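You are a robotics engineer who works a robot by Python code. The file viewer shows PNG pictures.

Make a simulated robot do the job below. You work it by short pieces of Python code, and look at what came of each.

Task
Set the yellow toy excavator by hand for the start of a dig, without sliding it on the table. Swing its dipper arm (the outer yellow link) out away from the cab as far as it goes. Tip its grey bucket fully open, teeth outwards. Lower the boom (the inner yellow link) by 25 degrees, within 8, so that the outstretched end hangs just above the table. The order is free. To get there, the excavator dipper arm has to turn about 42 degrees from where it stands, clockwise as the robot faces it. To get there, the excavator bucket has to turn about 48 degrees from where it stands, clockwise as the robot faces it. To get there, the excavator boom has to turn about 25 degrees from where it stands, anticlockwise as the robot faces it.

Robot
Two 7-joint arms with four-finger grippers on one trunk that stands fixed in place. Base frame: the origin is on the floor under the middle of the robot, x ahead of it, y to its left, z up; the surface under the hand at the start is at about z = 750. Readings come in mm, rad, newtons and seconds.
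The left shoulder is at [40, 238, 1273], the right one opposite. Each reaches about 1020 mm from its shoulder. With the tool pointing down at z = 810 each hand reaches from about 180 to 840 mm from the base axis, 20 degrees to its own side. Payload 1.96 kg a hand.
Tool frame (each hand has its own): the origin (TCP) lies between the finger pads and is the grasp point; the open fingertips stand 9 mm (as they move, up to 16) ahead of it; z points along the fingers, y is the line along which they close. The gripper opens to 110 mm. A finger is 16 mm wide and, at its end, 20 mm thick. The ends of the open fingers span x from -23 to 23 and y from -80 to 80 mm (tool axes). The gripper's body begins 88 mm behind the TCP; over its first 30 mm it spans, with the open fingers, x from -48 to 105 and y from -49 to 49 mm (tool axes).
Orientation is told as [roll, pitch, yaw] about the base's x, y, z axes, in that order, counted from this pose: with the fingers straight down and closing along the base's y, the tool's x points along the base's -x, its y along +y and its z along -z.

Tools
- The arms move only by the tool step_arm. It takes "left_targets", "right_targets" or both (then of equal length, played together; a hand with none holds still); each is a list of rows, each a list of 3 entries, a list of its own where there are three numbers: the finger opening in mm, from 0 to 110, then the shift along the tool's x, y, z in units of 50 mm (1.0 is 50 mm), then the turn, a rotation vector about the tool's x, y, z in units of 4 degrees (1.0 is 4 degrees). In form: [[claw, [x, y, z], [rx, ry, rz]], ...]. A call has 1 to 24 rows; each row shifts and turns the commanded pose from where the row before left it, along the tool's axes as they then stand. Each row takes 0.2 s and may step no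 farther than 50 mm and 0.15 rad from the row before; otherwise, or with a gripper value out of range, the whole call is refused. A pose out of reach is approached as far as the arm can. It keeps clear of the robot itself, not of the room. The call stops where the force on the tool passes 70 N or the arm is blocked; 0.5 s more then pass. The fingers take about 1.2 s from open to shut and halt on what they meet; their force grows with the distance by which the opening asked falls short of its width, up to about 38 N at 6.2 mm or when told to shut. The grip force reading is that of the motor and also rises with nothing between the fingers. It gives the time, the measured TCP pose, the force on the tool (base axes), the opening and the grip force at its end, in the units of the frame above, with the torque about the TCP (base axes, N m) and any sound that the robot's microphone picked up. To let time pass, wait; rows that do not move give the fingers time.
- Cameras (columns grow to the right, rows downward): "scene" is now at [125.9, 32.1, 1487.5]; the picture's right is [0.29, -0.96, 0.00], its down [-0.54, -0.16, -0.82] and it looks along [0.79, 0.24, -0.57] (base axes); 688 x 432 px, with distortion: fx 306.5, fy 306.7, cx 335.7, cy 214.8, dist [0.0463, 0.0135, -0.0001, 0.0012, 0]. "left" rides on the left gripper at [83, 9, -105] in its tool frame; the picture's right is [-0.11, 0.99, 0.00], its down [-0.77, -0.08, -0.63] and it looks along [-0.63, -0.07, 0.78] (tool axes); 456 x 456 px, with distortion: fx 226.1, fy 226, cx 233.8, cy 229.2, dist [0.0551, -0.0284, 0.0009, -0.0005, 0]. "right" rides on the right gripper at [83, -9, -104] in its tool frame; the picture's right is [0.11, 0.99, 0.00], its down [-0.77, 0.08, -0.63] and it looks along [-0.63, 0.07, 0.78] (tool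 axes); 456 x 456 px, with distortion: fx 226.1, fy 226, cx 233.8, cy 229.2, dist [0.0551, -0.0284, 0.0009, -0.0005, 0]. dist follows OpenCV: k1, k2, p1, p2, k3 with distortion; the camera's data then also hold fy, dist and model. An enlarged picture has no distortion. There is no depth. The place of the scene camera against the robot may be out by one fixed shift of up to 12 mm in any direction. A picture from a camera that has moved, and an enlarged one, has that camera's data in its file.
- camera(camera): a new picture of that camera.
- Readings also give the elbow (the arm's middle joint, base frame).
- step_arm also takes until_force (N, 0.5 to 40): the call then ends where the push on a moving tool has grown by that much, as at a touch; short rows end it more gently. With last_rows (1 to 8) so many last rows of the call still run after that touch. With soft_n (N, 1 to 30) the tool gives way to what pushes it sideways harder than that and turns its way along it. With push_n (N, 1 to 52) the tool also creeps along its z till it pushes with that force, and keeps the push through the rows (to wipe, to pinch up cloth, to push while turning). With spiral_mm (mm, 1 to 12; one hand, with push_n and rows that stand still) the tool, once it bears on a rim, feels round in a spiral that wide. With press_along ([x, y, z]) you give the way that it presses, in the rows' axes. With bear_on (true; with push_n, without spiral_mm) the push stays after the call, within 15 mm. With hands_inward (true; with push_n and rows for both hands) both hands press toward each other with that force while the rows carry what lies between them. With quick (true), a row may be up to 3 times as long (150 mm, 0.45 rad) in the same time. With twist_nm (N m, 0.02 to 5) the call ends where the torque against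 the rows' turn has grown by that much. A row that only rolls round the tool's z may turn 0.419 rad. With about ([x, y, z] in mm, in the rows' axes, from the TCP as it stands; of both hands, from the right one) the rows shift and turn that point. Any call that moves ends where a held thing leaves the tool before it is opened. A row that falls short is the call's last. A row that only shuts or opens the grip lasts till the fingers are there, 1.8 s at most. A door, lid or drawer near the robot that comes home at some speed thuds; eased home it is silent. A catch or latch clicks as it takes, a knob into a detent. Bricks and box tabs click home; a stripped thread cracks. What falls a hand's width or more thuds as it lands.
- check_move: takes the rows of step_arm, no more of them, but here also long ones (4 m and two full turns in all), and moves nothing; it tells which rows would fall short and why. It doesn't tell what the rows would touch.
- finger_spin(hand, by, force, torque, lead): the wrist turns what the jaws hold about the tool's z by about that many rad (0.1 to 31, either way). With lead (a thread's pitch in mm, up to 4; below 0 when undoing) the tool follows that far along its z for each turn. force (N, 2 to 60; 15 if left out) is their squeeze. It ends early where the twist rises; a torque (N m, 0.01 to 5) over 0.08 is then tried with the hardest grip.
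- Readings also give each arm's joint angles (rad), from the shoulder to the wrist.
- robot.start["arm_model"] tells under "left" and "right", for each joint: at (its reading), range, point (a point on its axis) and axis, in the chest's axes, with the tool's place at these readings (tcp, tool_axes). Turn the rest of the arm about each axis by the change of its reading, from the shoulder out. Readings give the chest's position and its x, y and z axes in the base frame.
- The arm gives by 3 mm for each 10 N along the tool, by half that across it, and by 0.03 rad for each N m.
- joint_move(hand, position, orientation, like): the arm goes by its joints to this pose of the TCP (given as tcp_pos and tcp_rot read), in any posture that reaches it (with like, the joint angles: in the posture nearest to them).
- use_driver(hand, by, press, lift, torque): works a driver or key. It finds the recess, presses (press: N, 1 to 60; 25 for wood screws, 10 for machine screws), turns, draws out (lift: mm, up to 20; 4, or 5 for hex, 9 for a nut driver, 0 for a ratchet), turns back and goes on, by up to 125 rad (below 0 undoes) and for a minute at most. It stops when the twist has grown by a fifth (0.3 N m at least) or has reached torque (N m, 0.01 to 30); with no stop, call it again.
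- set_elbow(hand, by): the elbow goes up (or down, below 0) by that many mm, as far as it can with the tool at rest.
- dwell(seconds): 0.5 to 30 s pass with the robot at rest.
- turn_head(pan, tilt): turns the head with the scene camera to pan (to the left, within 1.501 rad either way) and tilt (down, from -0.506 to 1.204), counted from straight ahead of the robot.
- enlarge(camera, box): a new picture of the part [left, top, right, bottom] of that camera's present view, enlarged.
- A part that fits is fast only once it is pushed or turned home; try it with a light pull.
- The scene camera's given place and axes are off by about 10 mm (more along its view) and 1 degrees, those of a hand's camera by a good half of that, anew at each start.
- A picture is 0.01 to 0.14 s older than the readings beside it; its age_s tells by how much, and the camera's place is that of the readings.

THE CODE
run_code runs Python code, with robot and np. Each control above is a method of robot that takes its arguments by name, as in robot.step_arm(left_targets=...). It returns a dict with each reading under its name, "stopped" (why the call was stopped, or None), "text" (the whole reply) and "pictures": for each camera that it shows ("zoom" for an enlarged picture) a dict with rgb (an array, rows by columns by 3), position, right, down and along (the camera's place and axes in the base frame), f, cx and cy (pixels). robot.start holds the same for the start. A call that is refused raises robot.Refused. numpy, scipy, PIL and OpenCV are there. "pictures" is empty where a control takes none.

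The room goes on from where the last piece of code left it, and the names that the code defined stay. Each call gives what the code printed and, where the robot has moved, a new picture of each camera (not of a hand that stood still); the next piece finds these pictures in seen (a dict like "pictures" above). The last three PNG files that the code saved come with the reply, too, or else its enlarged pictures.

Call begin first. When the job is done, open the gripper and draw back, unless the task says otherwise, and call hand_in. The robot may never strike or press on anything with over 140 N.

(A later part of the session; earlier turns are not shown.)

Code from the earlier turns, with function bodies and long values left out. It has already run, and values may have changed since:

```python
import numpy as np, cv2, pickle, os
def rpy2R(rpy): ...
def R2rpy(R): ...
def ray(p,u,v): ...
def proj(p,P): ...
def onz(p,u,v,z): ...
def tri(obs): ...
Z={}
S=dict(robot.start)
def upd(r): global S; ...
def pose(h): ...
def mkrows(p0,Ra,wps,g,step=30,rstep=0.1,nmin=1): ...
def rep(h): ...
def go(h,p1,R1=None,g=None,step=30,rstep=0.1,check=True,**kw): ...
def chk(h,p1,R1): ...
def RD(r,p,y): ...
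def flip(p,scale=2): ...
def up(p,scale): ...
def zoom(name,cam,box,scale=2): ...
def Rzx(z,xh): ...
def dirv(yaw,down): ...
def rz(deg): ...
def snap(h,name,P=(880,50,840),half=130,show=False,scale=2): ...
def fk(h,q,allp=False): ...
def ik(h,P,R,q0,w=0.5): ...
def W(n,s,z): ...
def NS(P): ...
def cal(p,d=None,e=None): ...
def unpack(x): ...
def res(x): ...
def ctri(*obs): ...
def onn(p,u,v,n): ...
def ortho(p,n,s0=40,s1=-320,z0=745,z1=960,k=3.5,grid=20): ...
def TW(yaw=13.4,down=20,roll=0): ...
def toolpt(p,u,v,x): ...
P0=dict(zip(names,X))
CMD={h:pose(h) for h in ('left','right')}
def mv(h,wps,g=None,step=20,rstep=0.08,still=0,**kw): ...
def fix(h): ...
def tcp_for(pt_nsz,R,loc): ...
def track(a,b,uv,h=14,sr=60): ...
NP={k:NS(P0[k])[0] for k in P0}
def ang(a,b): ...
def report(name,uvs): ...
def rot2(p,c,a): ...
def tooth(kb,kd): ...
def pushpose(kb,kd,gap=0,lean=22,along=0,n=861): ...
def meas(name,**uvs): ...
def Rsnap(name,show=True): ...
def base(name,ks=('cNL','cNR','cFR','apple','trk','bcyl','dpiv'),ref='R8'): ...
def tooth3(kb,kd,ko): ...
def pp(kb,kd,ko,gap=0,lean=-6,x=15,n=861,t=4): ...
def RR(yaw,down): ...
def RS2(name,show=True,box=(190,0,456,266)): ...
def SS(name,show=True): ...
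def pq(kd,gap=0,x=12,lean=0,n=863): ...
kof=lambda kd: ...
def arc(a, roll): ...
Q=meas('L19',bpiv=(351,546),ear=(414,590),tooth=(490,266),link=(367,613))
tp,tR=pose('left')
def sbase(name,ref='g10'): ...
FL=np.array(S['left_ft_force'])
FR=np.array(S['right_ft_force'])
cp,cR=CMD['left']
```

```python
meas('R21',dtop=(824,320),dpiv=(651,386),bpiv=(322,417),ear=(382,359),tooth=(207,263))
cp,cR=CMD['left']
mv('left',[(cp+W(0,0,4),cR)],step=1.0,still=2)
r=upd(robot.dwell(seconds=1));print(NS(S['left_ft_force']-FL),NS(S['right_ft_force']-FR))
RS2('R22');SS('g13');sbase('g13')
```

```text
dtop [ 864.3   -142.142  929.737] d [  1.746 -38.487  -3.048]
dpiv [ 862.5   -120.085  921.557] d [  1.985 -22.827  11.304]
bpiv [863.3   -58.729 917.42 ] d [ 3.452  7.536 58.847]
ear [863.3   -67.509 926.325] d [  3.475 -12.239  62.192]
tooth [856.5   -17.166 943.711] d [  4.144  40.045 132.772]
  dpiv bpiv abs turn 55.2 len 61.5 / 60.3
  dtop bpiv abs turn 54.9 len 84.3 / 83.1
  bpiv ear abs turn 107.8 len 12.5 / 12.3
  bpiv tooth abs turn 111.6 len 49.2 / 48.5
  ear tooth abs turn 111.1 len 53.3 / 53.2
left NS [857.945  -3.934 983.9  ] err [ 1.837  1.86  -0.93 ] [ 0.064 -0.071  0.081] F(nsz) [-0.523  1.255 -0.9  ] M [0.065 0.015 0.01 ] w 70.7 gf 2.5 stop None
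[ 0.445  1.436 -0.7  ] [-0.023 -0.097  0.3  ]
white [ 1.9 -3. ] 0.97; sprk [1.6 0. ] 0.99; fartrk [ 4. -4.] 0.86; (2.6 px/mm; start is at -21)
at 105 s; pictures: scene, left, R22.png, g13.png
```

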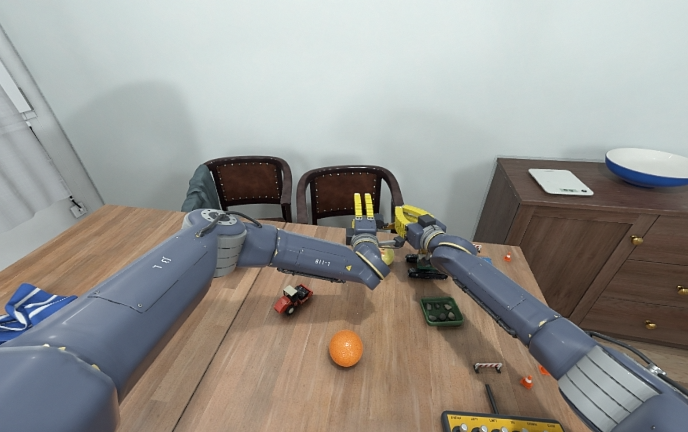

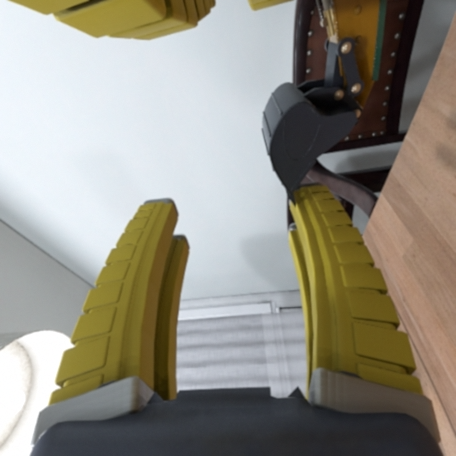

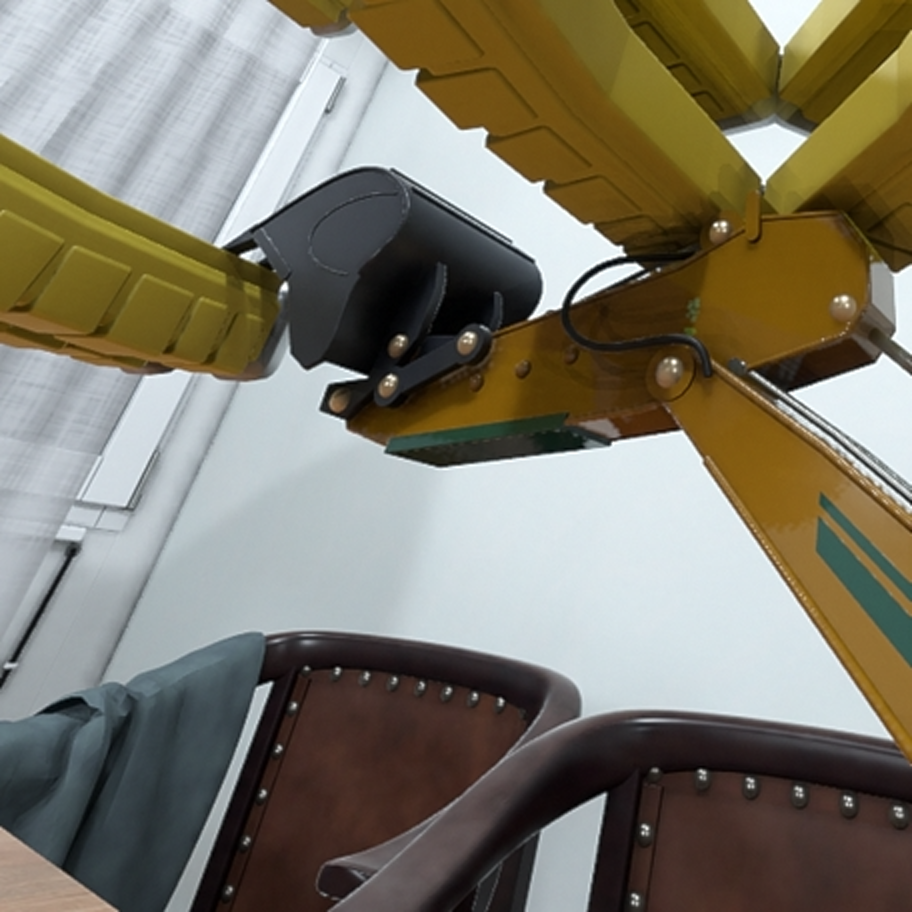

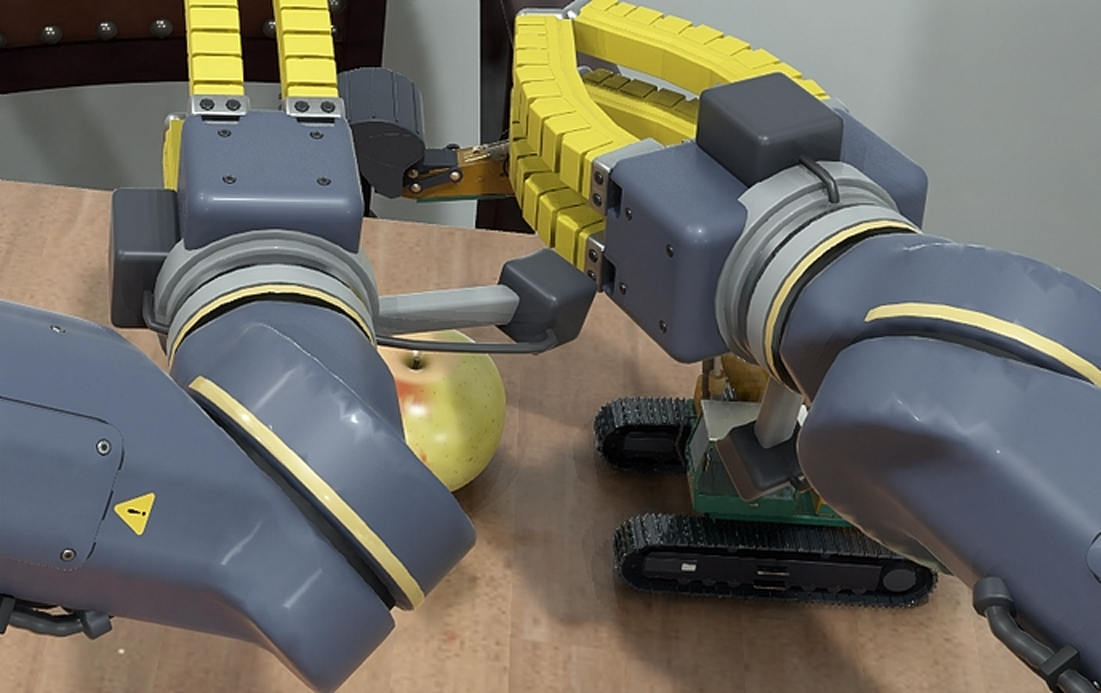

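```python
def relang(name,dtop,dpiv,bpiv,s1,s2):
    p=cal(Z[name]);a=onn(p,*dtop,NP['dtop']);d=onn(p,*dpiv,NP['dpiv']);b=onn(p,*bpiv,NP['bpiv'])
    print(name,'dpiv',d[1:],'dipper abs %.1f'%(ang(a,b)-ang(NS(P0['dtop']),NS(P0['bpiv']))),'boom edge %.1f'%ang(onn(p,*s1,864),onn(p,*s2,864)))
relang('R19',(806,307),(640,389),(297,465),(800,690),(674,478))
relang('R22',(843,309),(669,373),(337,401),(850,682),(703,459))
cp,cR=CMD['right']
mv('right',[(cp+W(0,0,-2),cR)],step=0.5,still=2)
r=upd(robot.dwell(seconds=1));print(NS(S['left_ft_force']-FL),NS(S['right_ft_force']-FR))
RS2('R23');SS('g14');sbase('g14')
```

```text
R19 dpiv [-118.683  921.112] dipper abs 48.8 boom edge 45.2
R22 dpiv [-122.406  923.24 ] dipper abs 55.7 boom edge 44.4
right NS [ 875.861 -125.496  967.2  ] err [ 0.861 -1.496 -0.3  ] [-0.009  0.071  0.1  ] F(nsz) [-0.371  0.602  3.5  ] M [-0.029 -0.034  0.01 ] w 0.1 gf 28.4 stop None
[ 0.297  1.677 -1.1  ] [-0.825 -0.009  2.5  ]
white [ 3.  -2.7] 0.97; sprk [2.6 0.1] 0.99; fartrk [ 5. -4.] 0.86; (2.6 px/mm; start is at -21)
at 107 s; pictures: scene, R23.png, g14.png
```

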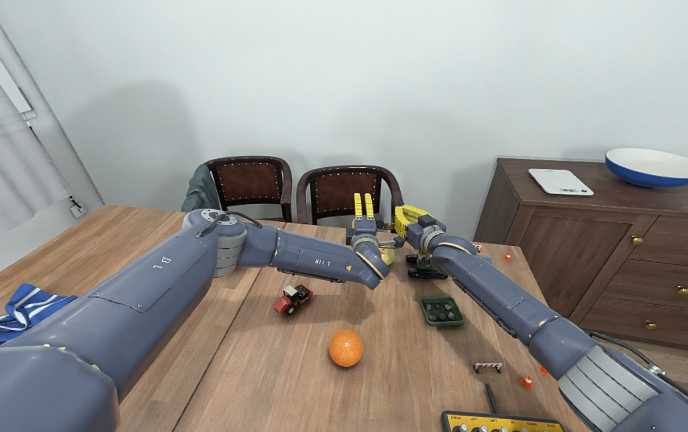

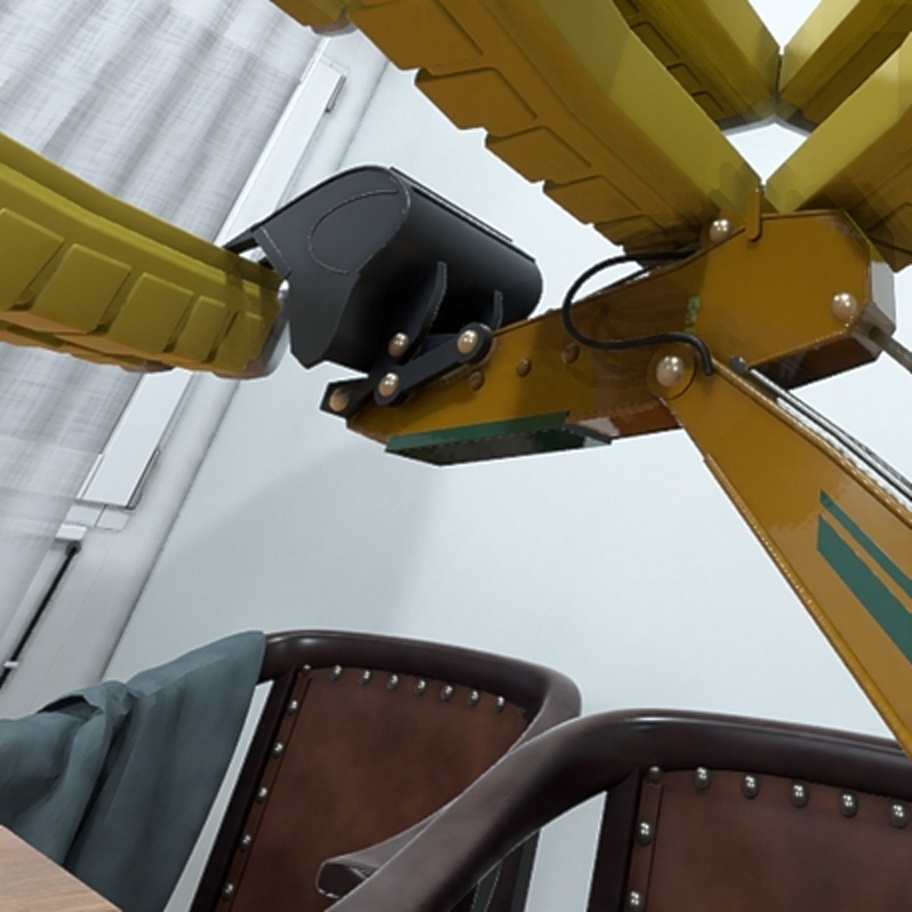

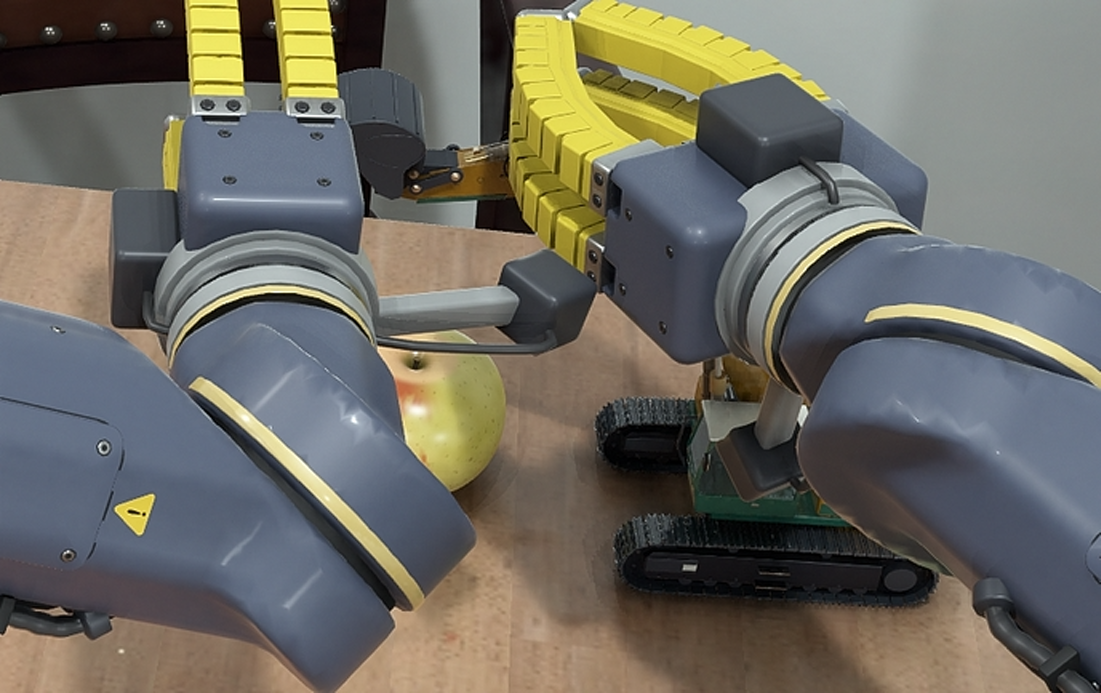

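```python
relang('R23',(844,306),(670,371),(338,401),(850,680),(704,457))
cp,cR=CMD['right']
mv('right',[(cp+W(0,0.5,-2),cR)],step=0.5,still=2)
r=upd(robot.dwell(seconds=1));print(NS(S['left_ft_force']-FL),NS(S['right_ft_force']-FR))
RS2('R24');SS('g15');sbase('g15')
for k,uv in dict(dtop=(844,306),dpiv=(670,371),bpiv=(338,401),ear=(398,344),stripe=(820,520),knee=(467,343)).items(): print(k,track(Z['R23'],Z['R24'],uv,h=14,sr=25)[0]-uv)
```

```text
R23 dpiv [-122.492  923.033] dipper abs 55.4 boom edge 44.6
right NS [ 874.796 -125.653  966.1  ] err [-0.204 -2.153  0.6  ] [-0.124 -0.094 -0.177] F(nsz) [ 0.968 -1.978  6.5  ] M [-0.128 -0.021  0.   ] w 0.1 gf 29.7 stop None
[-0.342  4.605 -3.   ] [-1.149 -1.371  5.7  ]
white [ 6.9 -1.4] 0.97; sprk [6.2 0.8] 0.91; fartrk [ 6.6 -1.9] 0.82; (2.6 px/mm; start is at -21)
dtop [ 4.974 -1.859]
dpiv [ 4.383 -1.086]
bpiv [2.185 0.862]
ear [2.462 0.674]
stripe [ 6.75  -1.807]
knee [3.137 0.11 ]
at 110 s; pictures: scene, R24.png, g15.png
```

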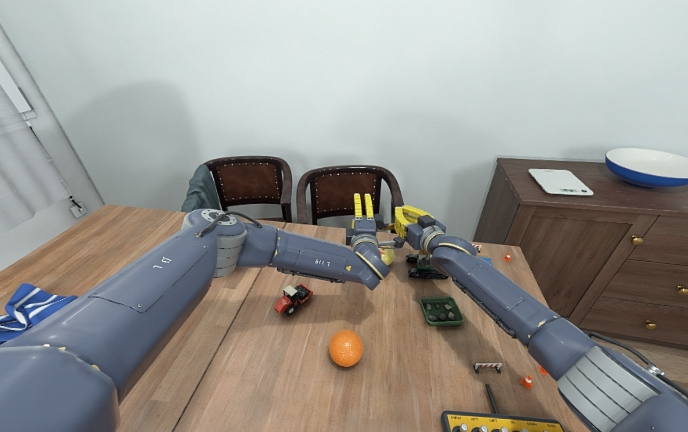

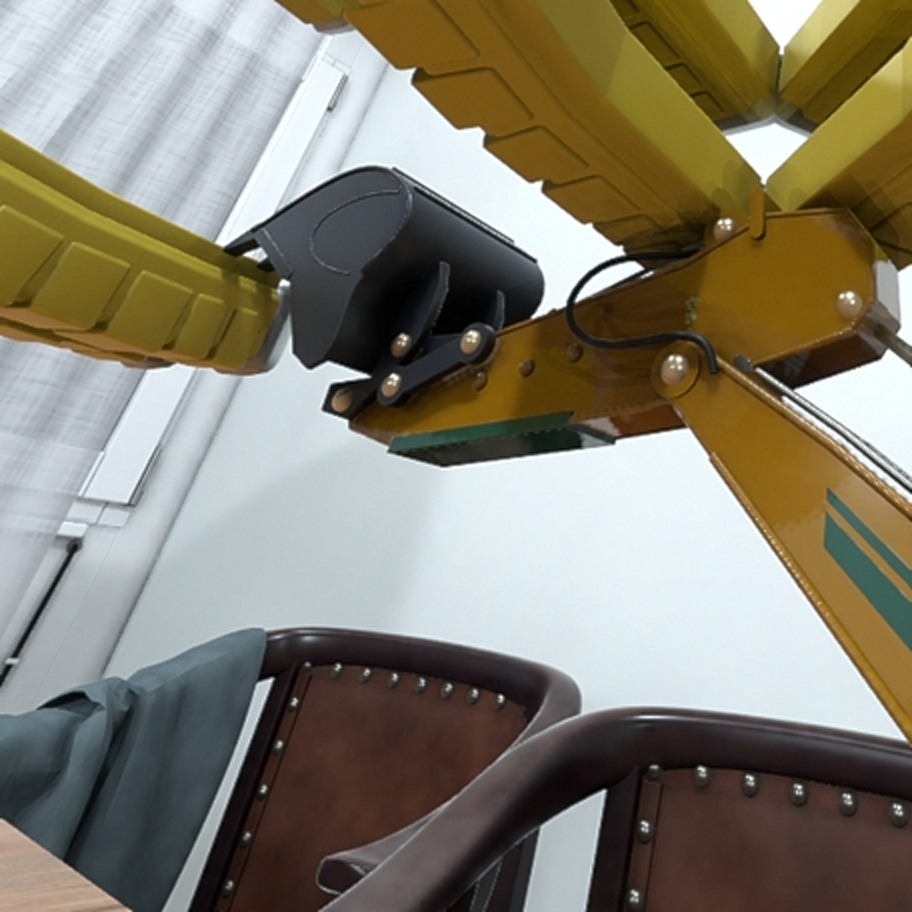

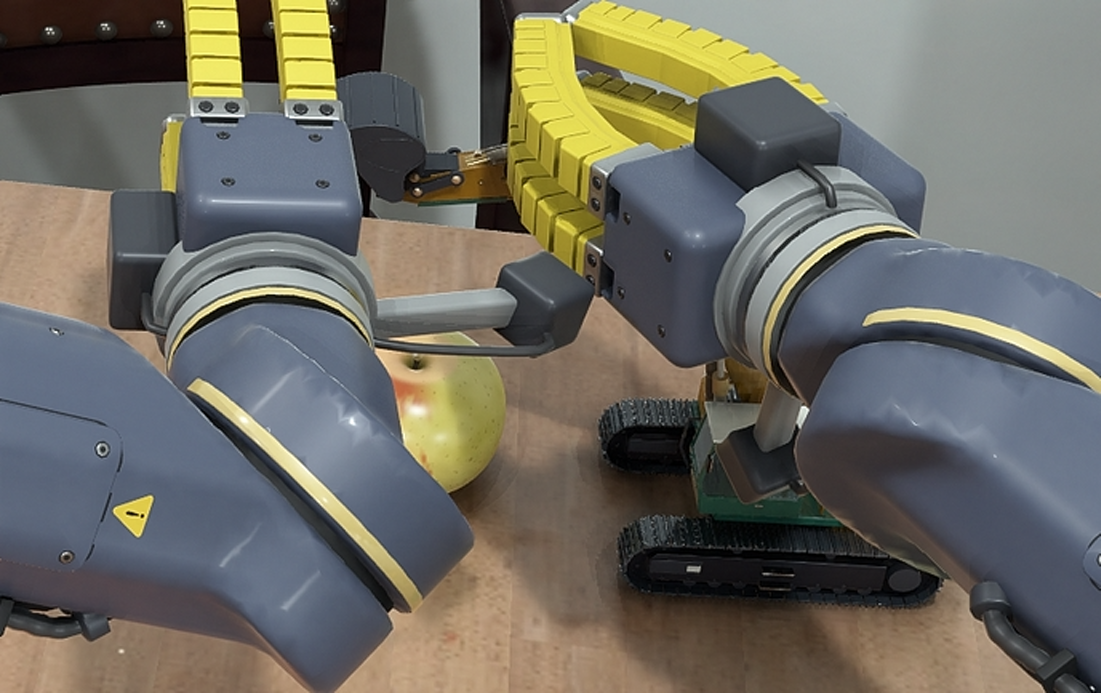

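```python
cp,cR=CMD['left']
mv('left',[(cp+W(0,2,-5),cR),(cp+W(0,6,-16),cR)],step=1.5,still=2)
cp,cR=CMD['right']
mv('right',[(cp+W(0,0,9),cR)],step=1.5,still=2)
RS2('R25');SS('g16');sbase('g16');snap('left','L21',P=W(855,-45,930),half=75,show=True)
```

```text
left NS [856.862   1.875 966.7  ] err [ 0.754  1.669 -2.13 ] [-0.134 -0.014  0.142] F(nsz) [-0.074  0.12   0.9  ] M [ 0.002  0.01  -0.02 ] w 70.4 gf 2.6 stop None
right NS [ 875.43 -126.01  973.7 ] err [ 0.43 -2.51 -0.8 ] [ 0.064  0.055 -0.075] F(nsz) [ 0.491 -0.528 -0.2  ] M [0.022 0.005 0.   ] w 0.1 gf 28.1 stop None
white [ 9.7 -0. ] 0.99; sprk [10.   0.5] 0.97; fartrk [11.6 -1.2] 0.82; (2.6 px/mm; start is at -21)
at 114 s; pictures: scene, right, left, R25.png, g16.png, L21.png
```

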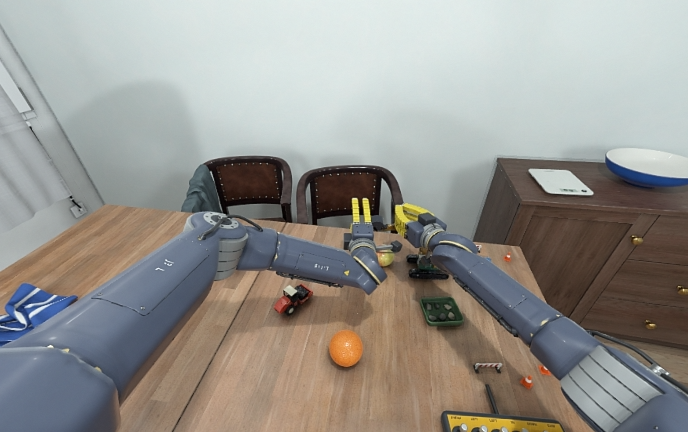

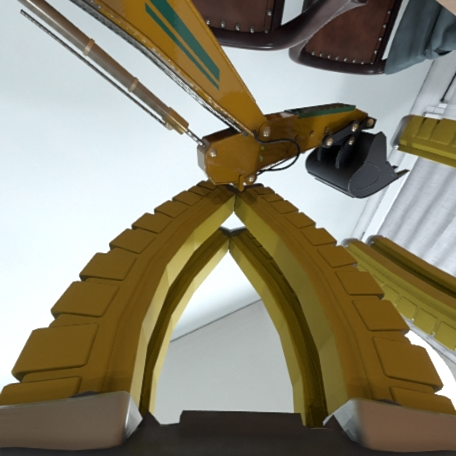

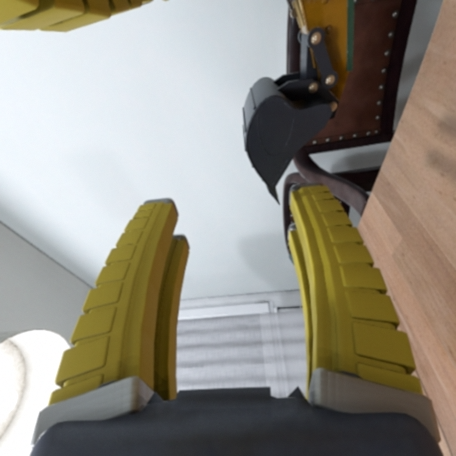

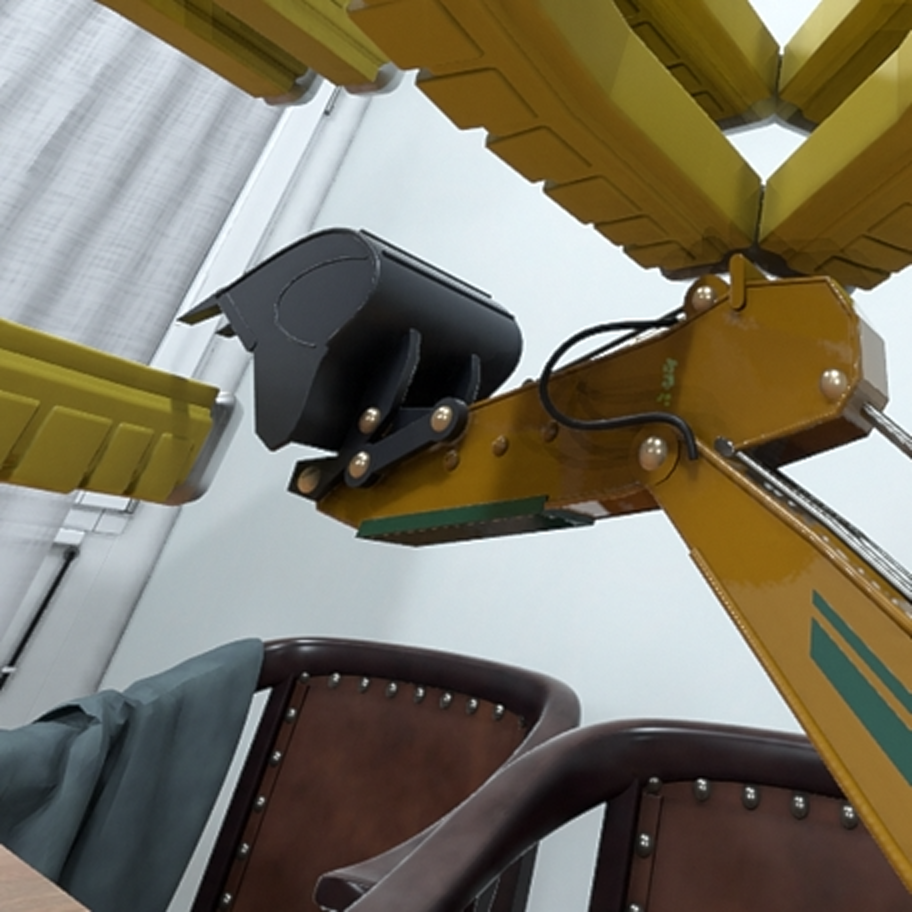

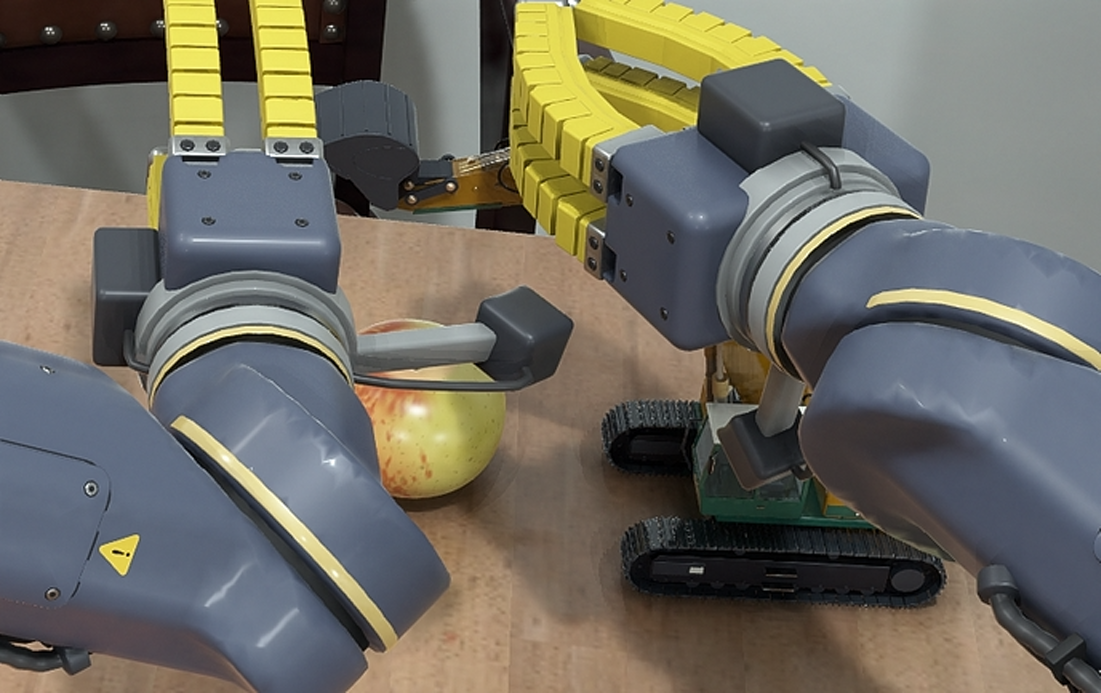

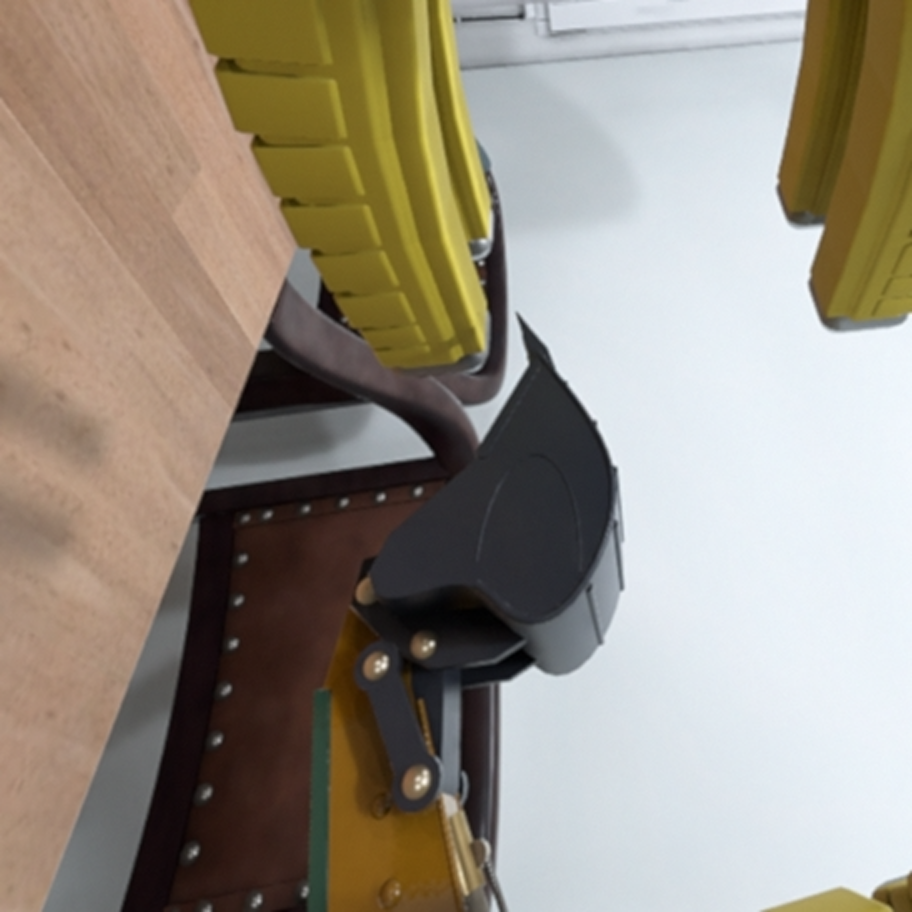

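```python
cp,cR=CMD['left']
mv('left',[(cp+W(-10,15,0),cR),(cp+W(-70,40,0),cR)],step=10)
mv('left',[(W(770,70,900),TW(-18,5))],g=110,step=15,rstep=0.1,still=3)
cp,cR=CMD['right']
mv('right',[(cp+W(0,0,15),cR),(W(790,-210,985),RR(40,35))],step=12,rstep=0.06,still=2)
print(S['left_joint angles'],S['right_joint angles'])
snap('left','L22',P=W(860,-140,860),half=150,show=True)
snap('right','R26',P=W(860,-160,850),half=150,show=True)
SS('g17');sbase('g17')
```

```text
left NS [787.441  41.44  966.7  ] err [ 1.333  1.234 -2.13 ] [-0.151  0.041  0.03 ] F(nsz) [-0.005  0.412 -1.2  ] M [-0.01   0.002  0.03 ] w 70.4 gf 2.3 stop None
left NS [770.43   70.576 897.1  ] err [ 0.43   0.576 -2.9  ] [-0.103  0.183  0.44 ] F(nsz) [ 0.435  0.102 -0.6  ] M [-0.007  0.012  0.02 ] w 109.9 gf 0.0 stop None
right NS [ 789.567 -211.128  985.3  ] err [-0.433 -1.128  0.3  ] [0.477 0.094 0.202] F(nsz) [-0.778  0.185 -0.3  ] M [-0.007  0.012  0.01 ] w 0.1 gf 28.9 stop None
[0.937, 0.813, -1.581, 1.6, -0.737, -0.777, -0.749] [1.365, 0.431, -1.646, 1.337, 1.133, -0.527, 0.656]
white [ 9.9 -0.1] 0.99; sprk [10.   0.7] 0.94; fartrk [11.9 -0.9] 0.8; (2.6 px/mm; start is at -21)
at 124 s; pictures: scene, right, left, L22.png, R26.png, g17.png
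```

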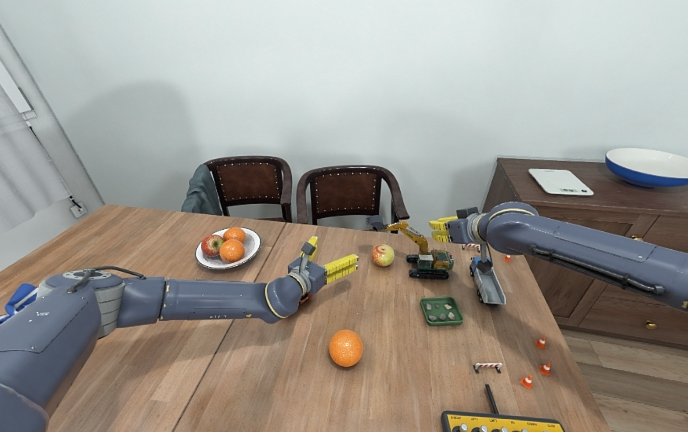

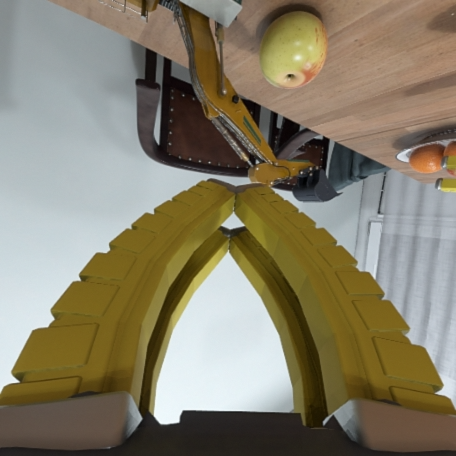

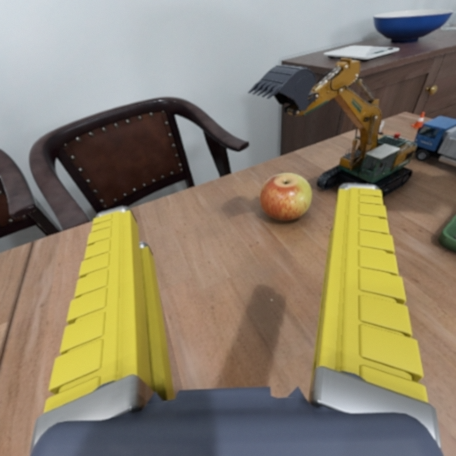

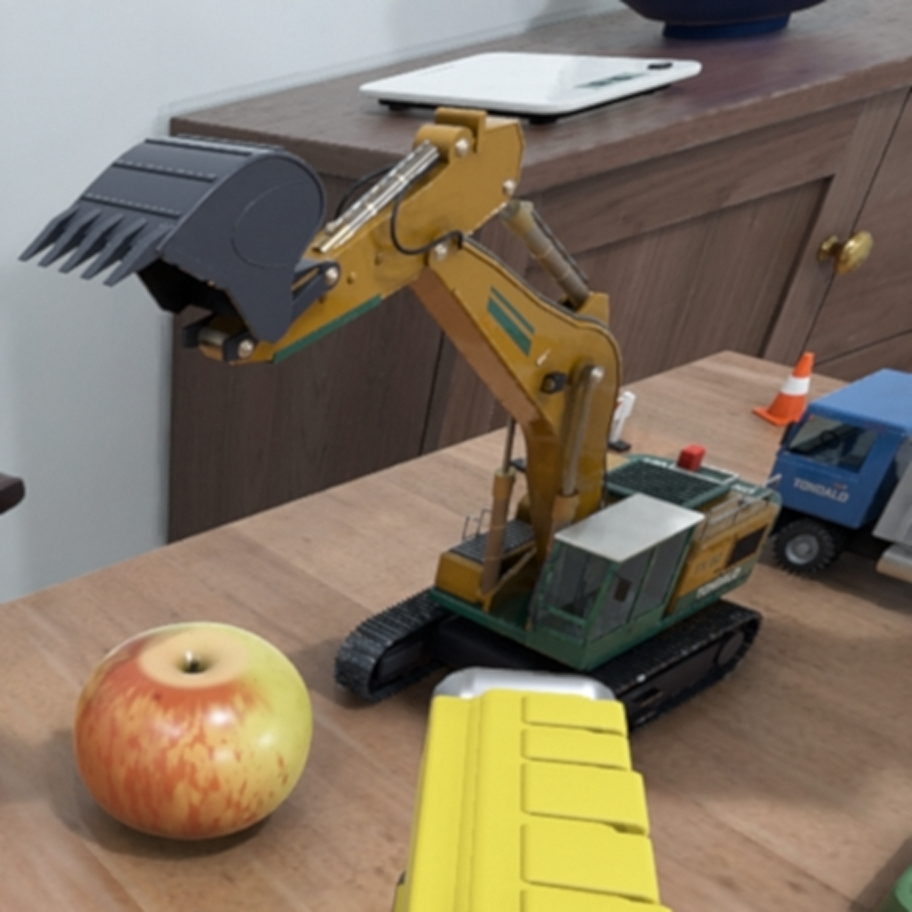

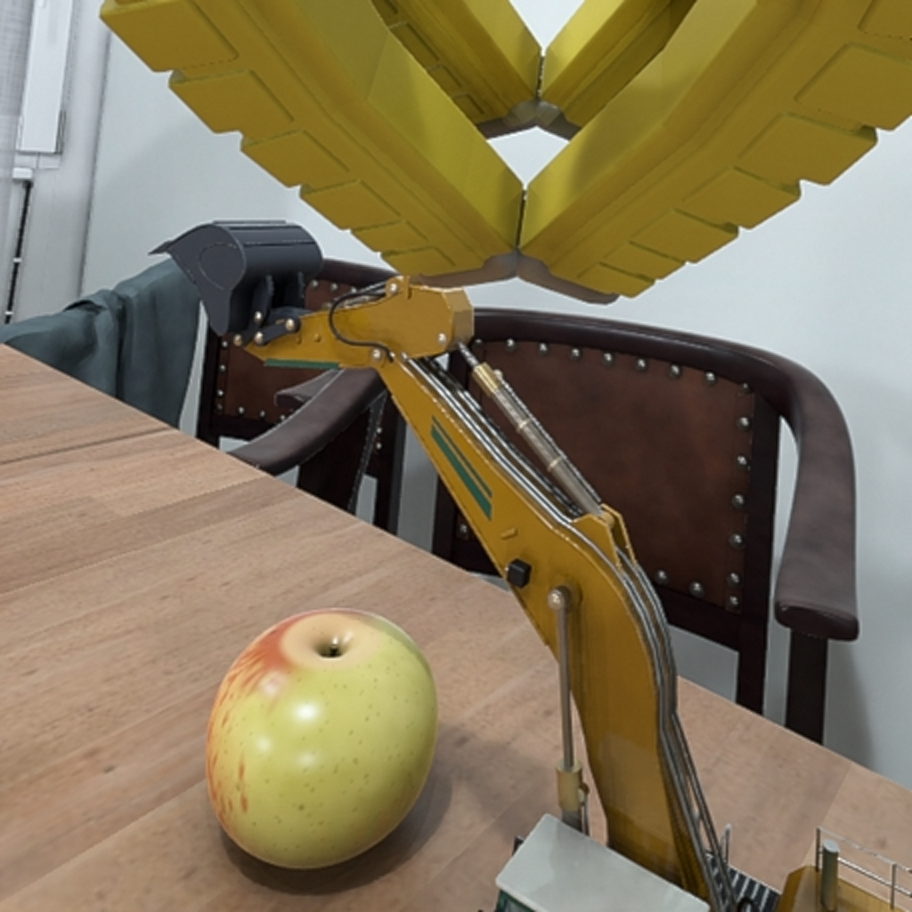

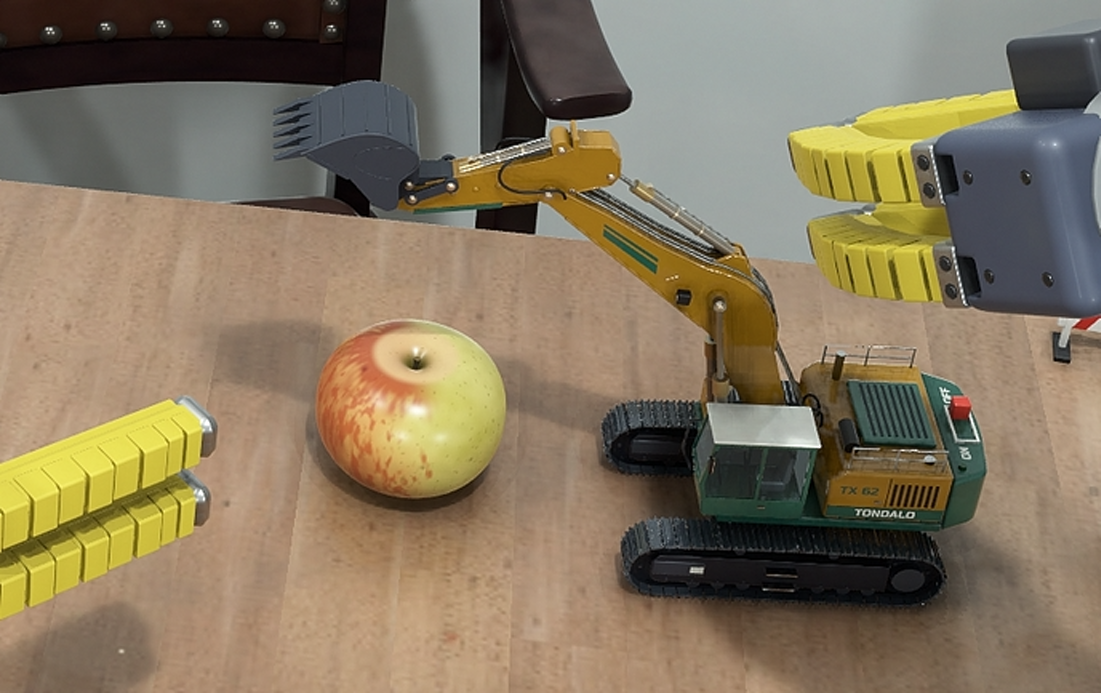

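```python
def state(**views):
    ks={k for v in views.values() for k in v};Q={}
    for k in sorted(ks):
        ob=[(n,*v[k]) for n,v in views.items() if k in v]
        if len(ob)>1:
            Q[k],e=ctri(*ob);print(k,Q[k],'d',Q[k]-NS(P0[k]),e)
    B={k:NS(P0[k]) for k in P0};A={}
    for a,b in (('bcyl','dpiv'),('dpiv','bpiv'),('dtop','bpiv'),('bpiv','ear'),('bpiv','tooth'),('cNR','cNL'),('cFR','cFL')):
        if a in Q and b in Q: print(' ',a,b,'abs turn %.1f'%((ang(Q[a],Q[b])-ang(B[a],B[b])+180)%360-180),'len %.1f / %.1f'%(np.linalg.norm((Q[a]-Q[b])[1:]),np.linalg.norm((B[a]-B[b])[1:])))
    return Q
Q=state(L22=dict(dtop=(509,187),dpiv=(439,252),bcyl=(596,374),bpiv=(245,348),tooth=(104,285),cNL=(620,562),cNR=(705,516),cFR=(637,493),cFL=(553,535),dcyl=(463,147)),
R26=dict(dtop=(441,338),dpiv=(376,354),bcyl=(556,598),bpiv=(239,341),tooth=(149,252),cNL=(495,882),cFL=(546,814),dcyl=(392,287)),
g17=dict(dtop=(608,178),dpiv=(548,196),bcyl=(720,307),bpiv=(410,200),tooth=(273,160),cNL=(716,444),cNR=(821,449),cFR=(812,406),cFL=(707,403),dcyl=(561,148)))
```

```text
bcyl [ 856.883 -188.611  875.122] d [  0.957 -19.242   3.555] [0.415 0.06  0.4  ]
bpiv [862.35  -65.533 914.617] d [ 2.502  0.732 56.044] [3.554 3.162 4.85 ]
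cFL [ 856.723 -190.632  826.562] d [  1.087 -12.104  -0.048] [0.483 0.266 0.308]
cFR [ 856.886 -230.686  827.029] d [  1.365 -12.624  -0.079] [0.194 0.194]
cNL [ 834.227 -190.671  826.245] d [  0.609 -12.476  -0.187] [0.253 0.225 0.387]
cNR [ 833.908 -230.035  826.749] d [  0.357 -12.144   0.087] [0.601 0.601]
dcyl [ 863.931 -123.033  940.425] d [  1.594 -40.124  16.328] [0.487 0.185 0.579]
dpiv [ 862.62  -120.283  920.121] d [  2.105 -23.025   9.868] [0.208 0.19  0.289]
dtop [ 863.893 -141.961  928.511] d [  1.339 -38.306  -4.274] [0.25  0.398 0.51 ]
tooth [854.861 -17.904 938.422] d [  2.505  39.307 127.483] [0.616 0.356 0.744]
  bcyl dpiv abs turn 5.2 len 81.8 / 81.8
  dpiv bpiv abs turn 53.3 len 55.0 / 60.3
  dtop bpiv abs turn 53.0 len 77.7 / 83.1
  bpiv tooth abs turn 105.8 len 53.2 / 48.5
  cNR cNL abs turn -0.4 len 39.4 / 39.7
  cFR cFL abs turn 0.1 len 40.1 / 39.5
at 124 s; pictures: none, as the robot has not moved
```

```python
BO2=np.array([-224,797.5]);DP2=np.array([-120.3,920.1])
H1=np.array([-139.9,941.5]);H2=np.array([-130.5,942.4])
Rs=RR(37,8)
def heelpose(a,gap=0):
    h1=rot2(H1,BO2,-a);h2=rot2(H2,BO2,-a)
    top=max(h1[1],h2[1])
    return W(876,h1[0]-6.5+0.1*a,top+23.6+gap),Rs
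q=np.array(S['right_joint angles'])
for a,g in ((0,12),(0,0),(10,0),(20,0),(31,0)):
    P,R=heelpose(a,g);q,e=ik('right',P,R,q,2);print(a,NS(P),q,round(e,1),'cam',NS(P+R@np.array([105,-9,-104])))
mv('right',[(W(820,-170,990),RR(38,14)),heelpose(0,14)],step=12,rstep=0.06,still=2)
mv('right',[heelpose(0,4)],step=3,still=2)
print(S['right_joint angles'])
RS2('R27',box=(120,0,420,300));snap('left','L23',P=W(860,-140,860),half=150,show=True);SS('g18');sbase('g18')
```

```text
0 [ 876.  -146.4  978. ] [ 1.011  0.135 -1.094  0.926  0.617 -0.101  0.342] 0.0 cam [ 771.838 -201.729  888.496]
0 [ 876.  -146.4  966. ] [ 1.007  0.128 -1.11   0.895  0.611 -0.065  0.334] 0.0 cam [ 771.838 -201.729  876.496]
10 [ 876.    -121.672  948.309] [ 0.978  0.069 -1.074  0.84   0.571 -0.044  0.302] 0.0 cam [ 771.838 -177.001  858.804]
20 [ 876.    -100.221  927.652] [ 0.96   0.011 -1.062  0.762  0.54   0.005  0.27 ] 0.0 cam [ 771.838 -155.55   838.148]
31 [876.    -81.147 901.217] [ 0.958 -0.054 -1.088  0.635  0.514  0.1    0.248] 0.0 cam [ 771.838 -136.475  811.713]
right NS [ 875.098 -148.546  978.4  ] err [-0.902 -2.146 -1.6  ] [ 0.287  0.008 -0.118] F(nsz) [-0.639  0.769 -0.6  ] M [0.024 0.015 0.01 ] w 0.1 gf 28.9 stop None
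right NS [ 875.363 -148.301  969.9  ] err [-0.637 -1.901 -0.1  ] [ 0.3    0.017 -0.176] F(nsz) [ 0.051 -0.218  0.4  ] M [ 0.032  0.003 -0.02 ] w 0.1 gf 28.2 stop None
[1.018, 0.138, -1.141, 0.906, 0.311, -0.063, 0.668]
white [ 9.8 -0. ] 0.99; sprk [10.1  0.5] 0.97; fartrk [11.5 -1.2] 0.82; (2.6 px/mm; start is at -21)
at 128 s; pictures: scene, right, R27.png, L23.png, g18.png
```

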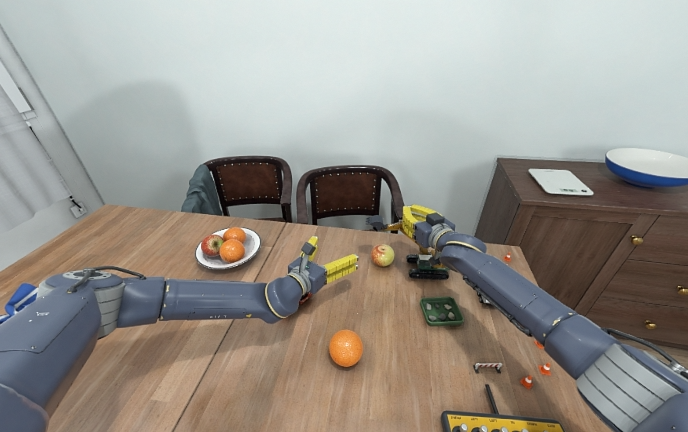

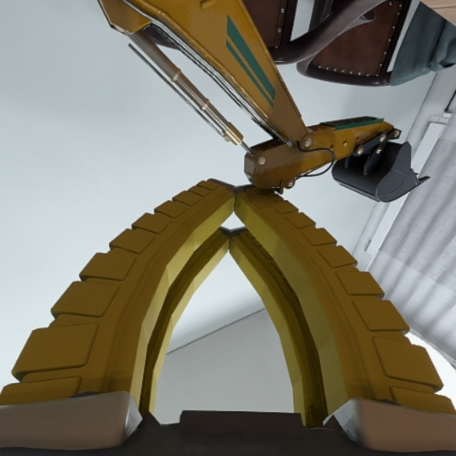

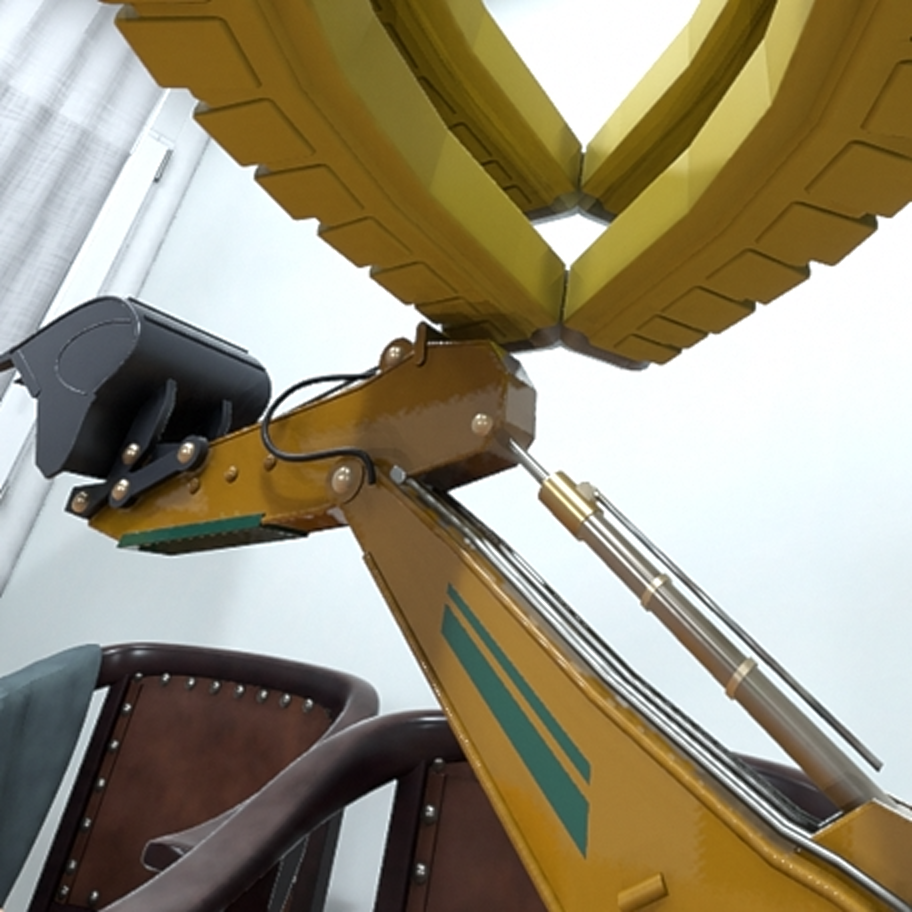

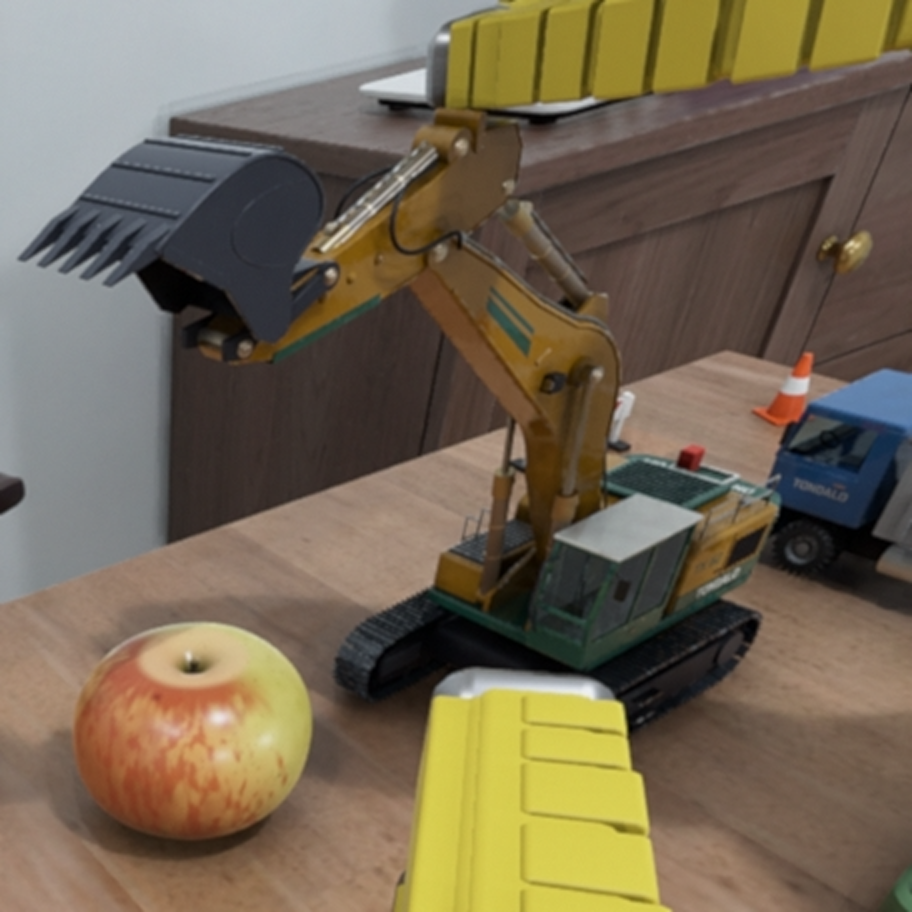

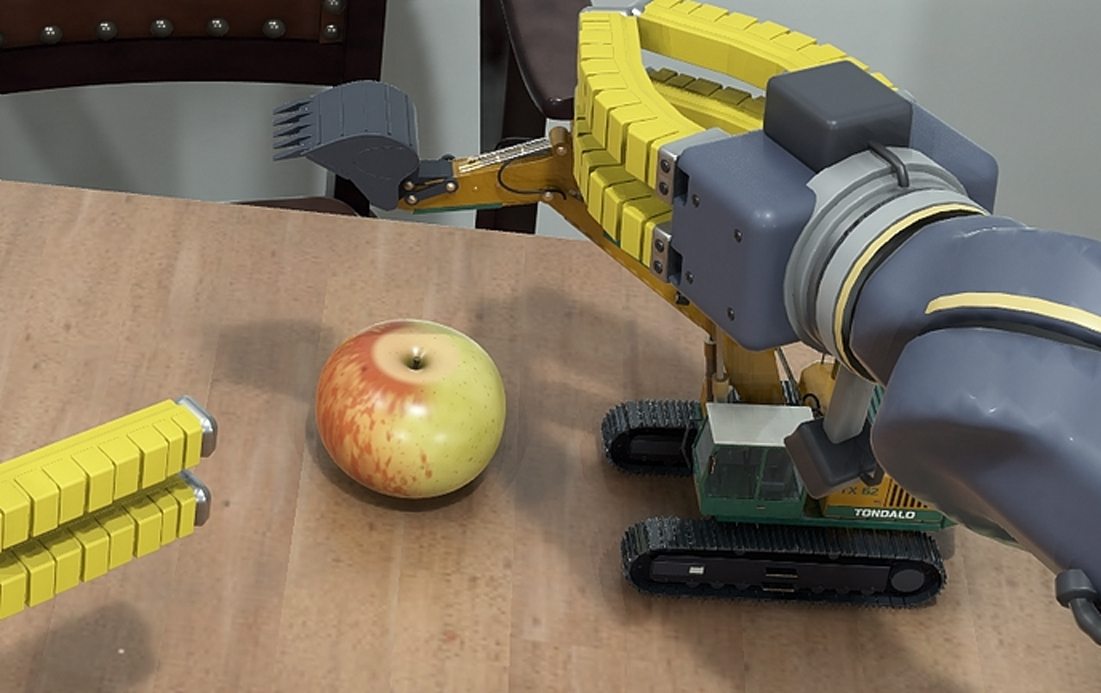

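```python
def sbase(name,ref='g17'):
    for k,uv in dict(white=(697,569),sprk=(906,580),fartrk=(625,441),apple=(417,360)).items():
        u2,c=track(Z[ref],Z[name],uv,h=14,sr=35);print(k,np.round(u2-uv,1),round(float(c),2),end='; ')
    print('(2.6 px/mm; start is at -31)')
r=upd(robot.dwell(seconds=1));FR=np.array(S['right_ft_force'])
mv('right',[heelpose(a) for a in (0,2,4,6,7)],step=2,still=2)
r=upd(robot.dwell(seconds=1));print(NS(S['right_ft_force']-FR))
RS2('R28',box=(120,0,420,300));snap('left','L24',P=W(860,-140,860),half=150,show=True);SS('g19');sbase('g19')
```

```text
right NS [ 875.351 -131.953  953.2  ] err [-0.649 -3.175 -0.577] [ 0.24   0.116 -0.063] F(nsz) [ 0.56  -0.236 -0.2  ] M [ 0.018 -0.056  0.   ] w 0.1 gf 28.0 stop None
[-0.621  1.279 -0.9  ]
white [-0.2  0.1] 0.99; sprk [-0.  -0.6] 0.41; fartrk [-0.3 -0. ] 0.89; apple [-0.2  0. ] 0.97; (2.6 px/mm; start is at -31)
at 134 s; pictures: scene, right, R28.png, L24.png, g19.png
```

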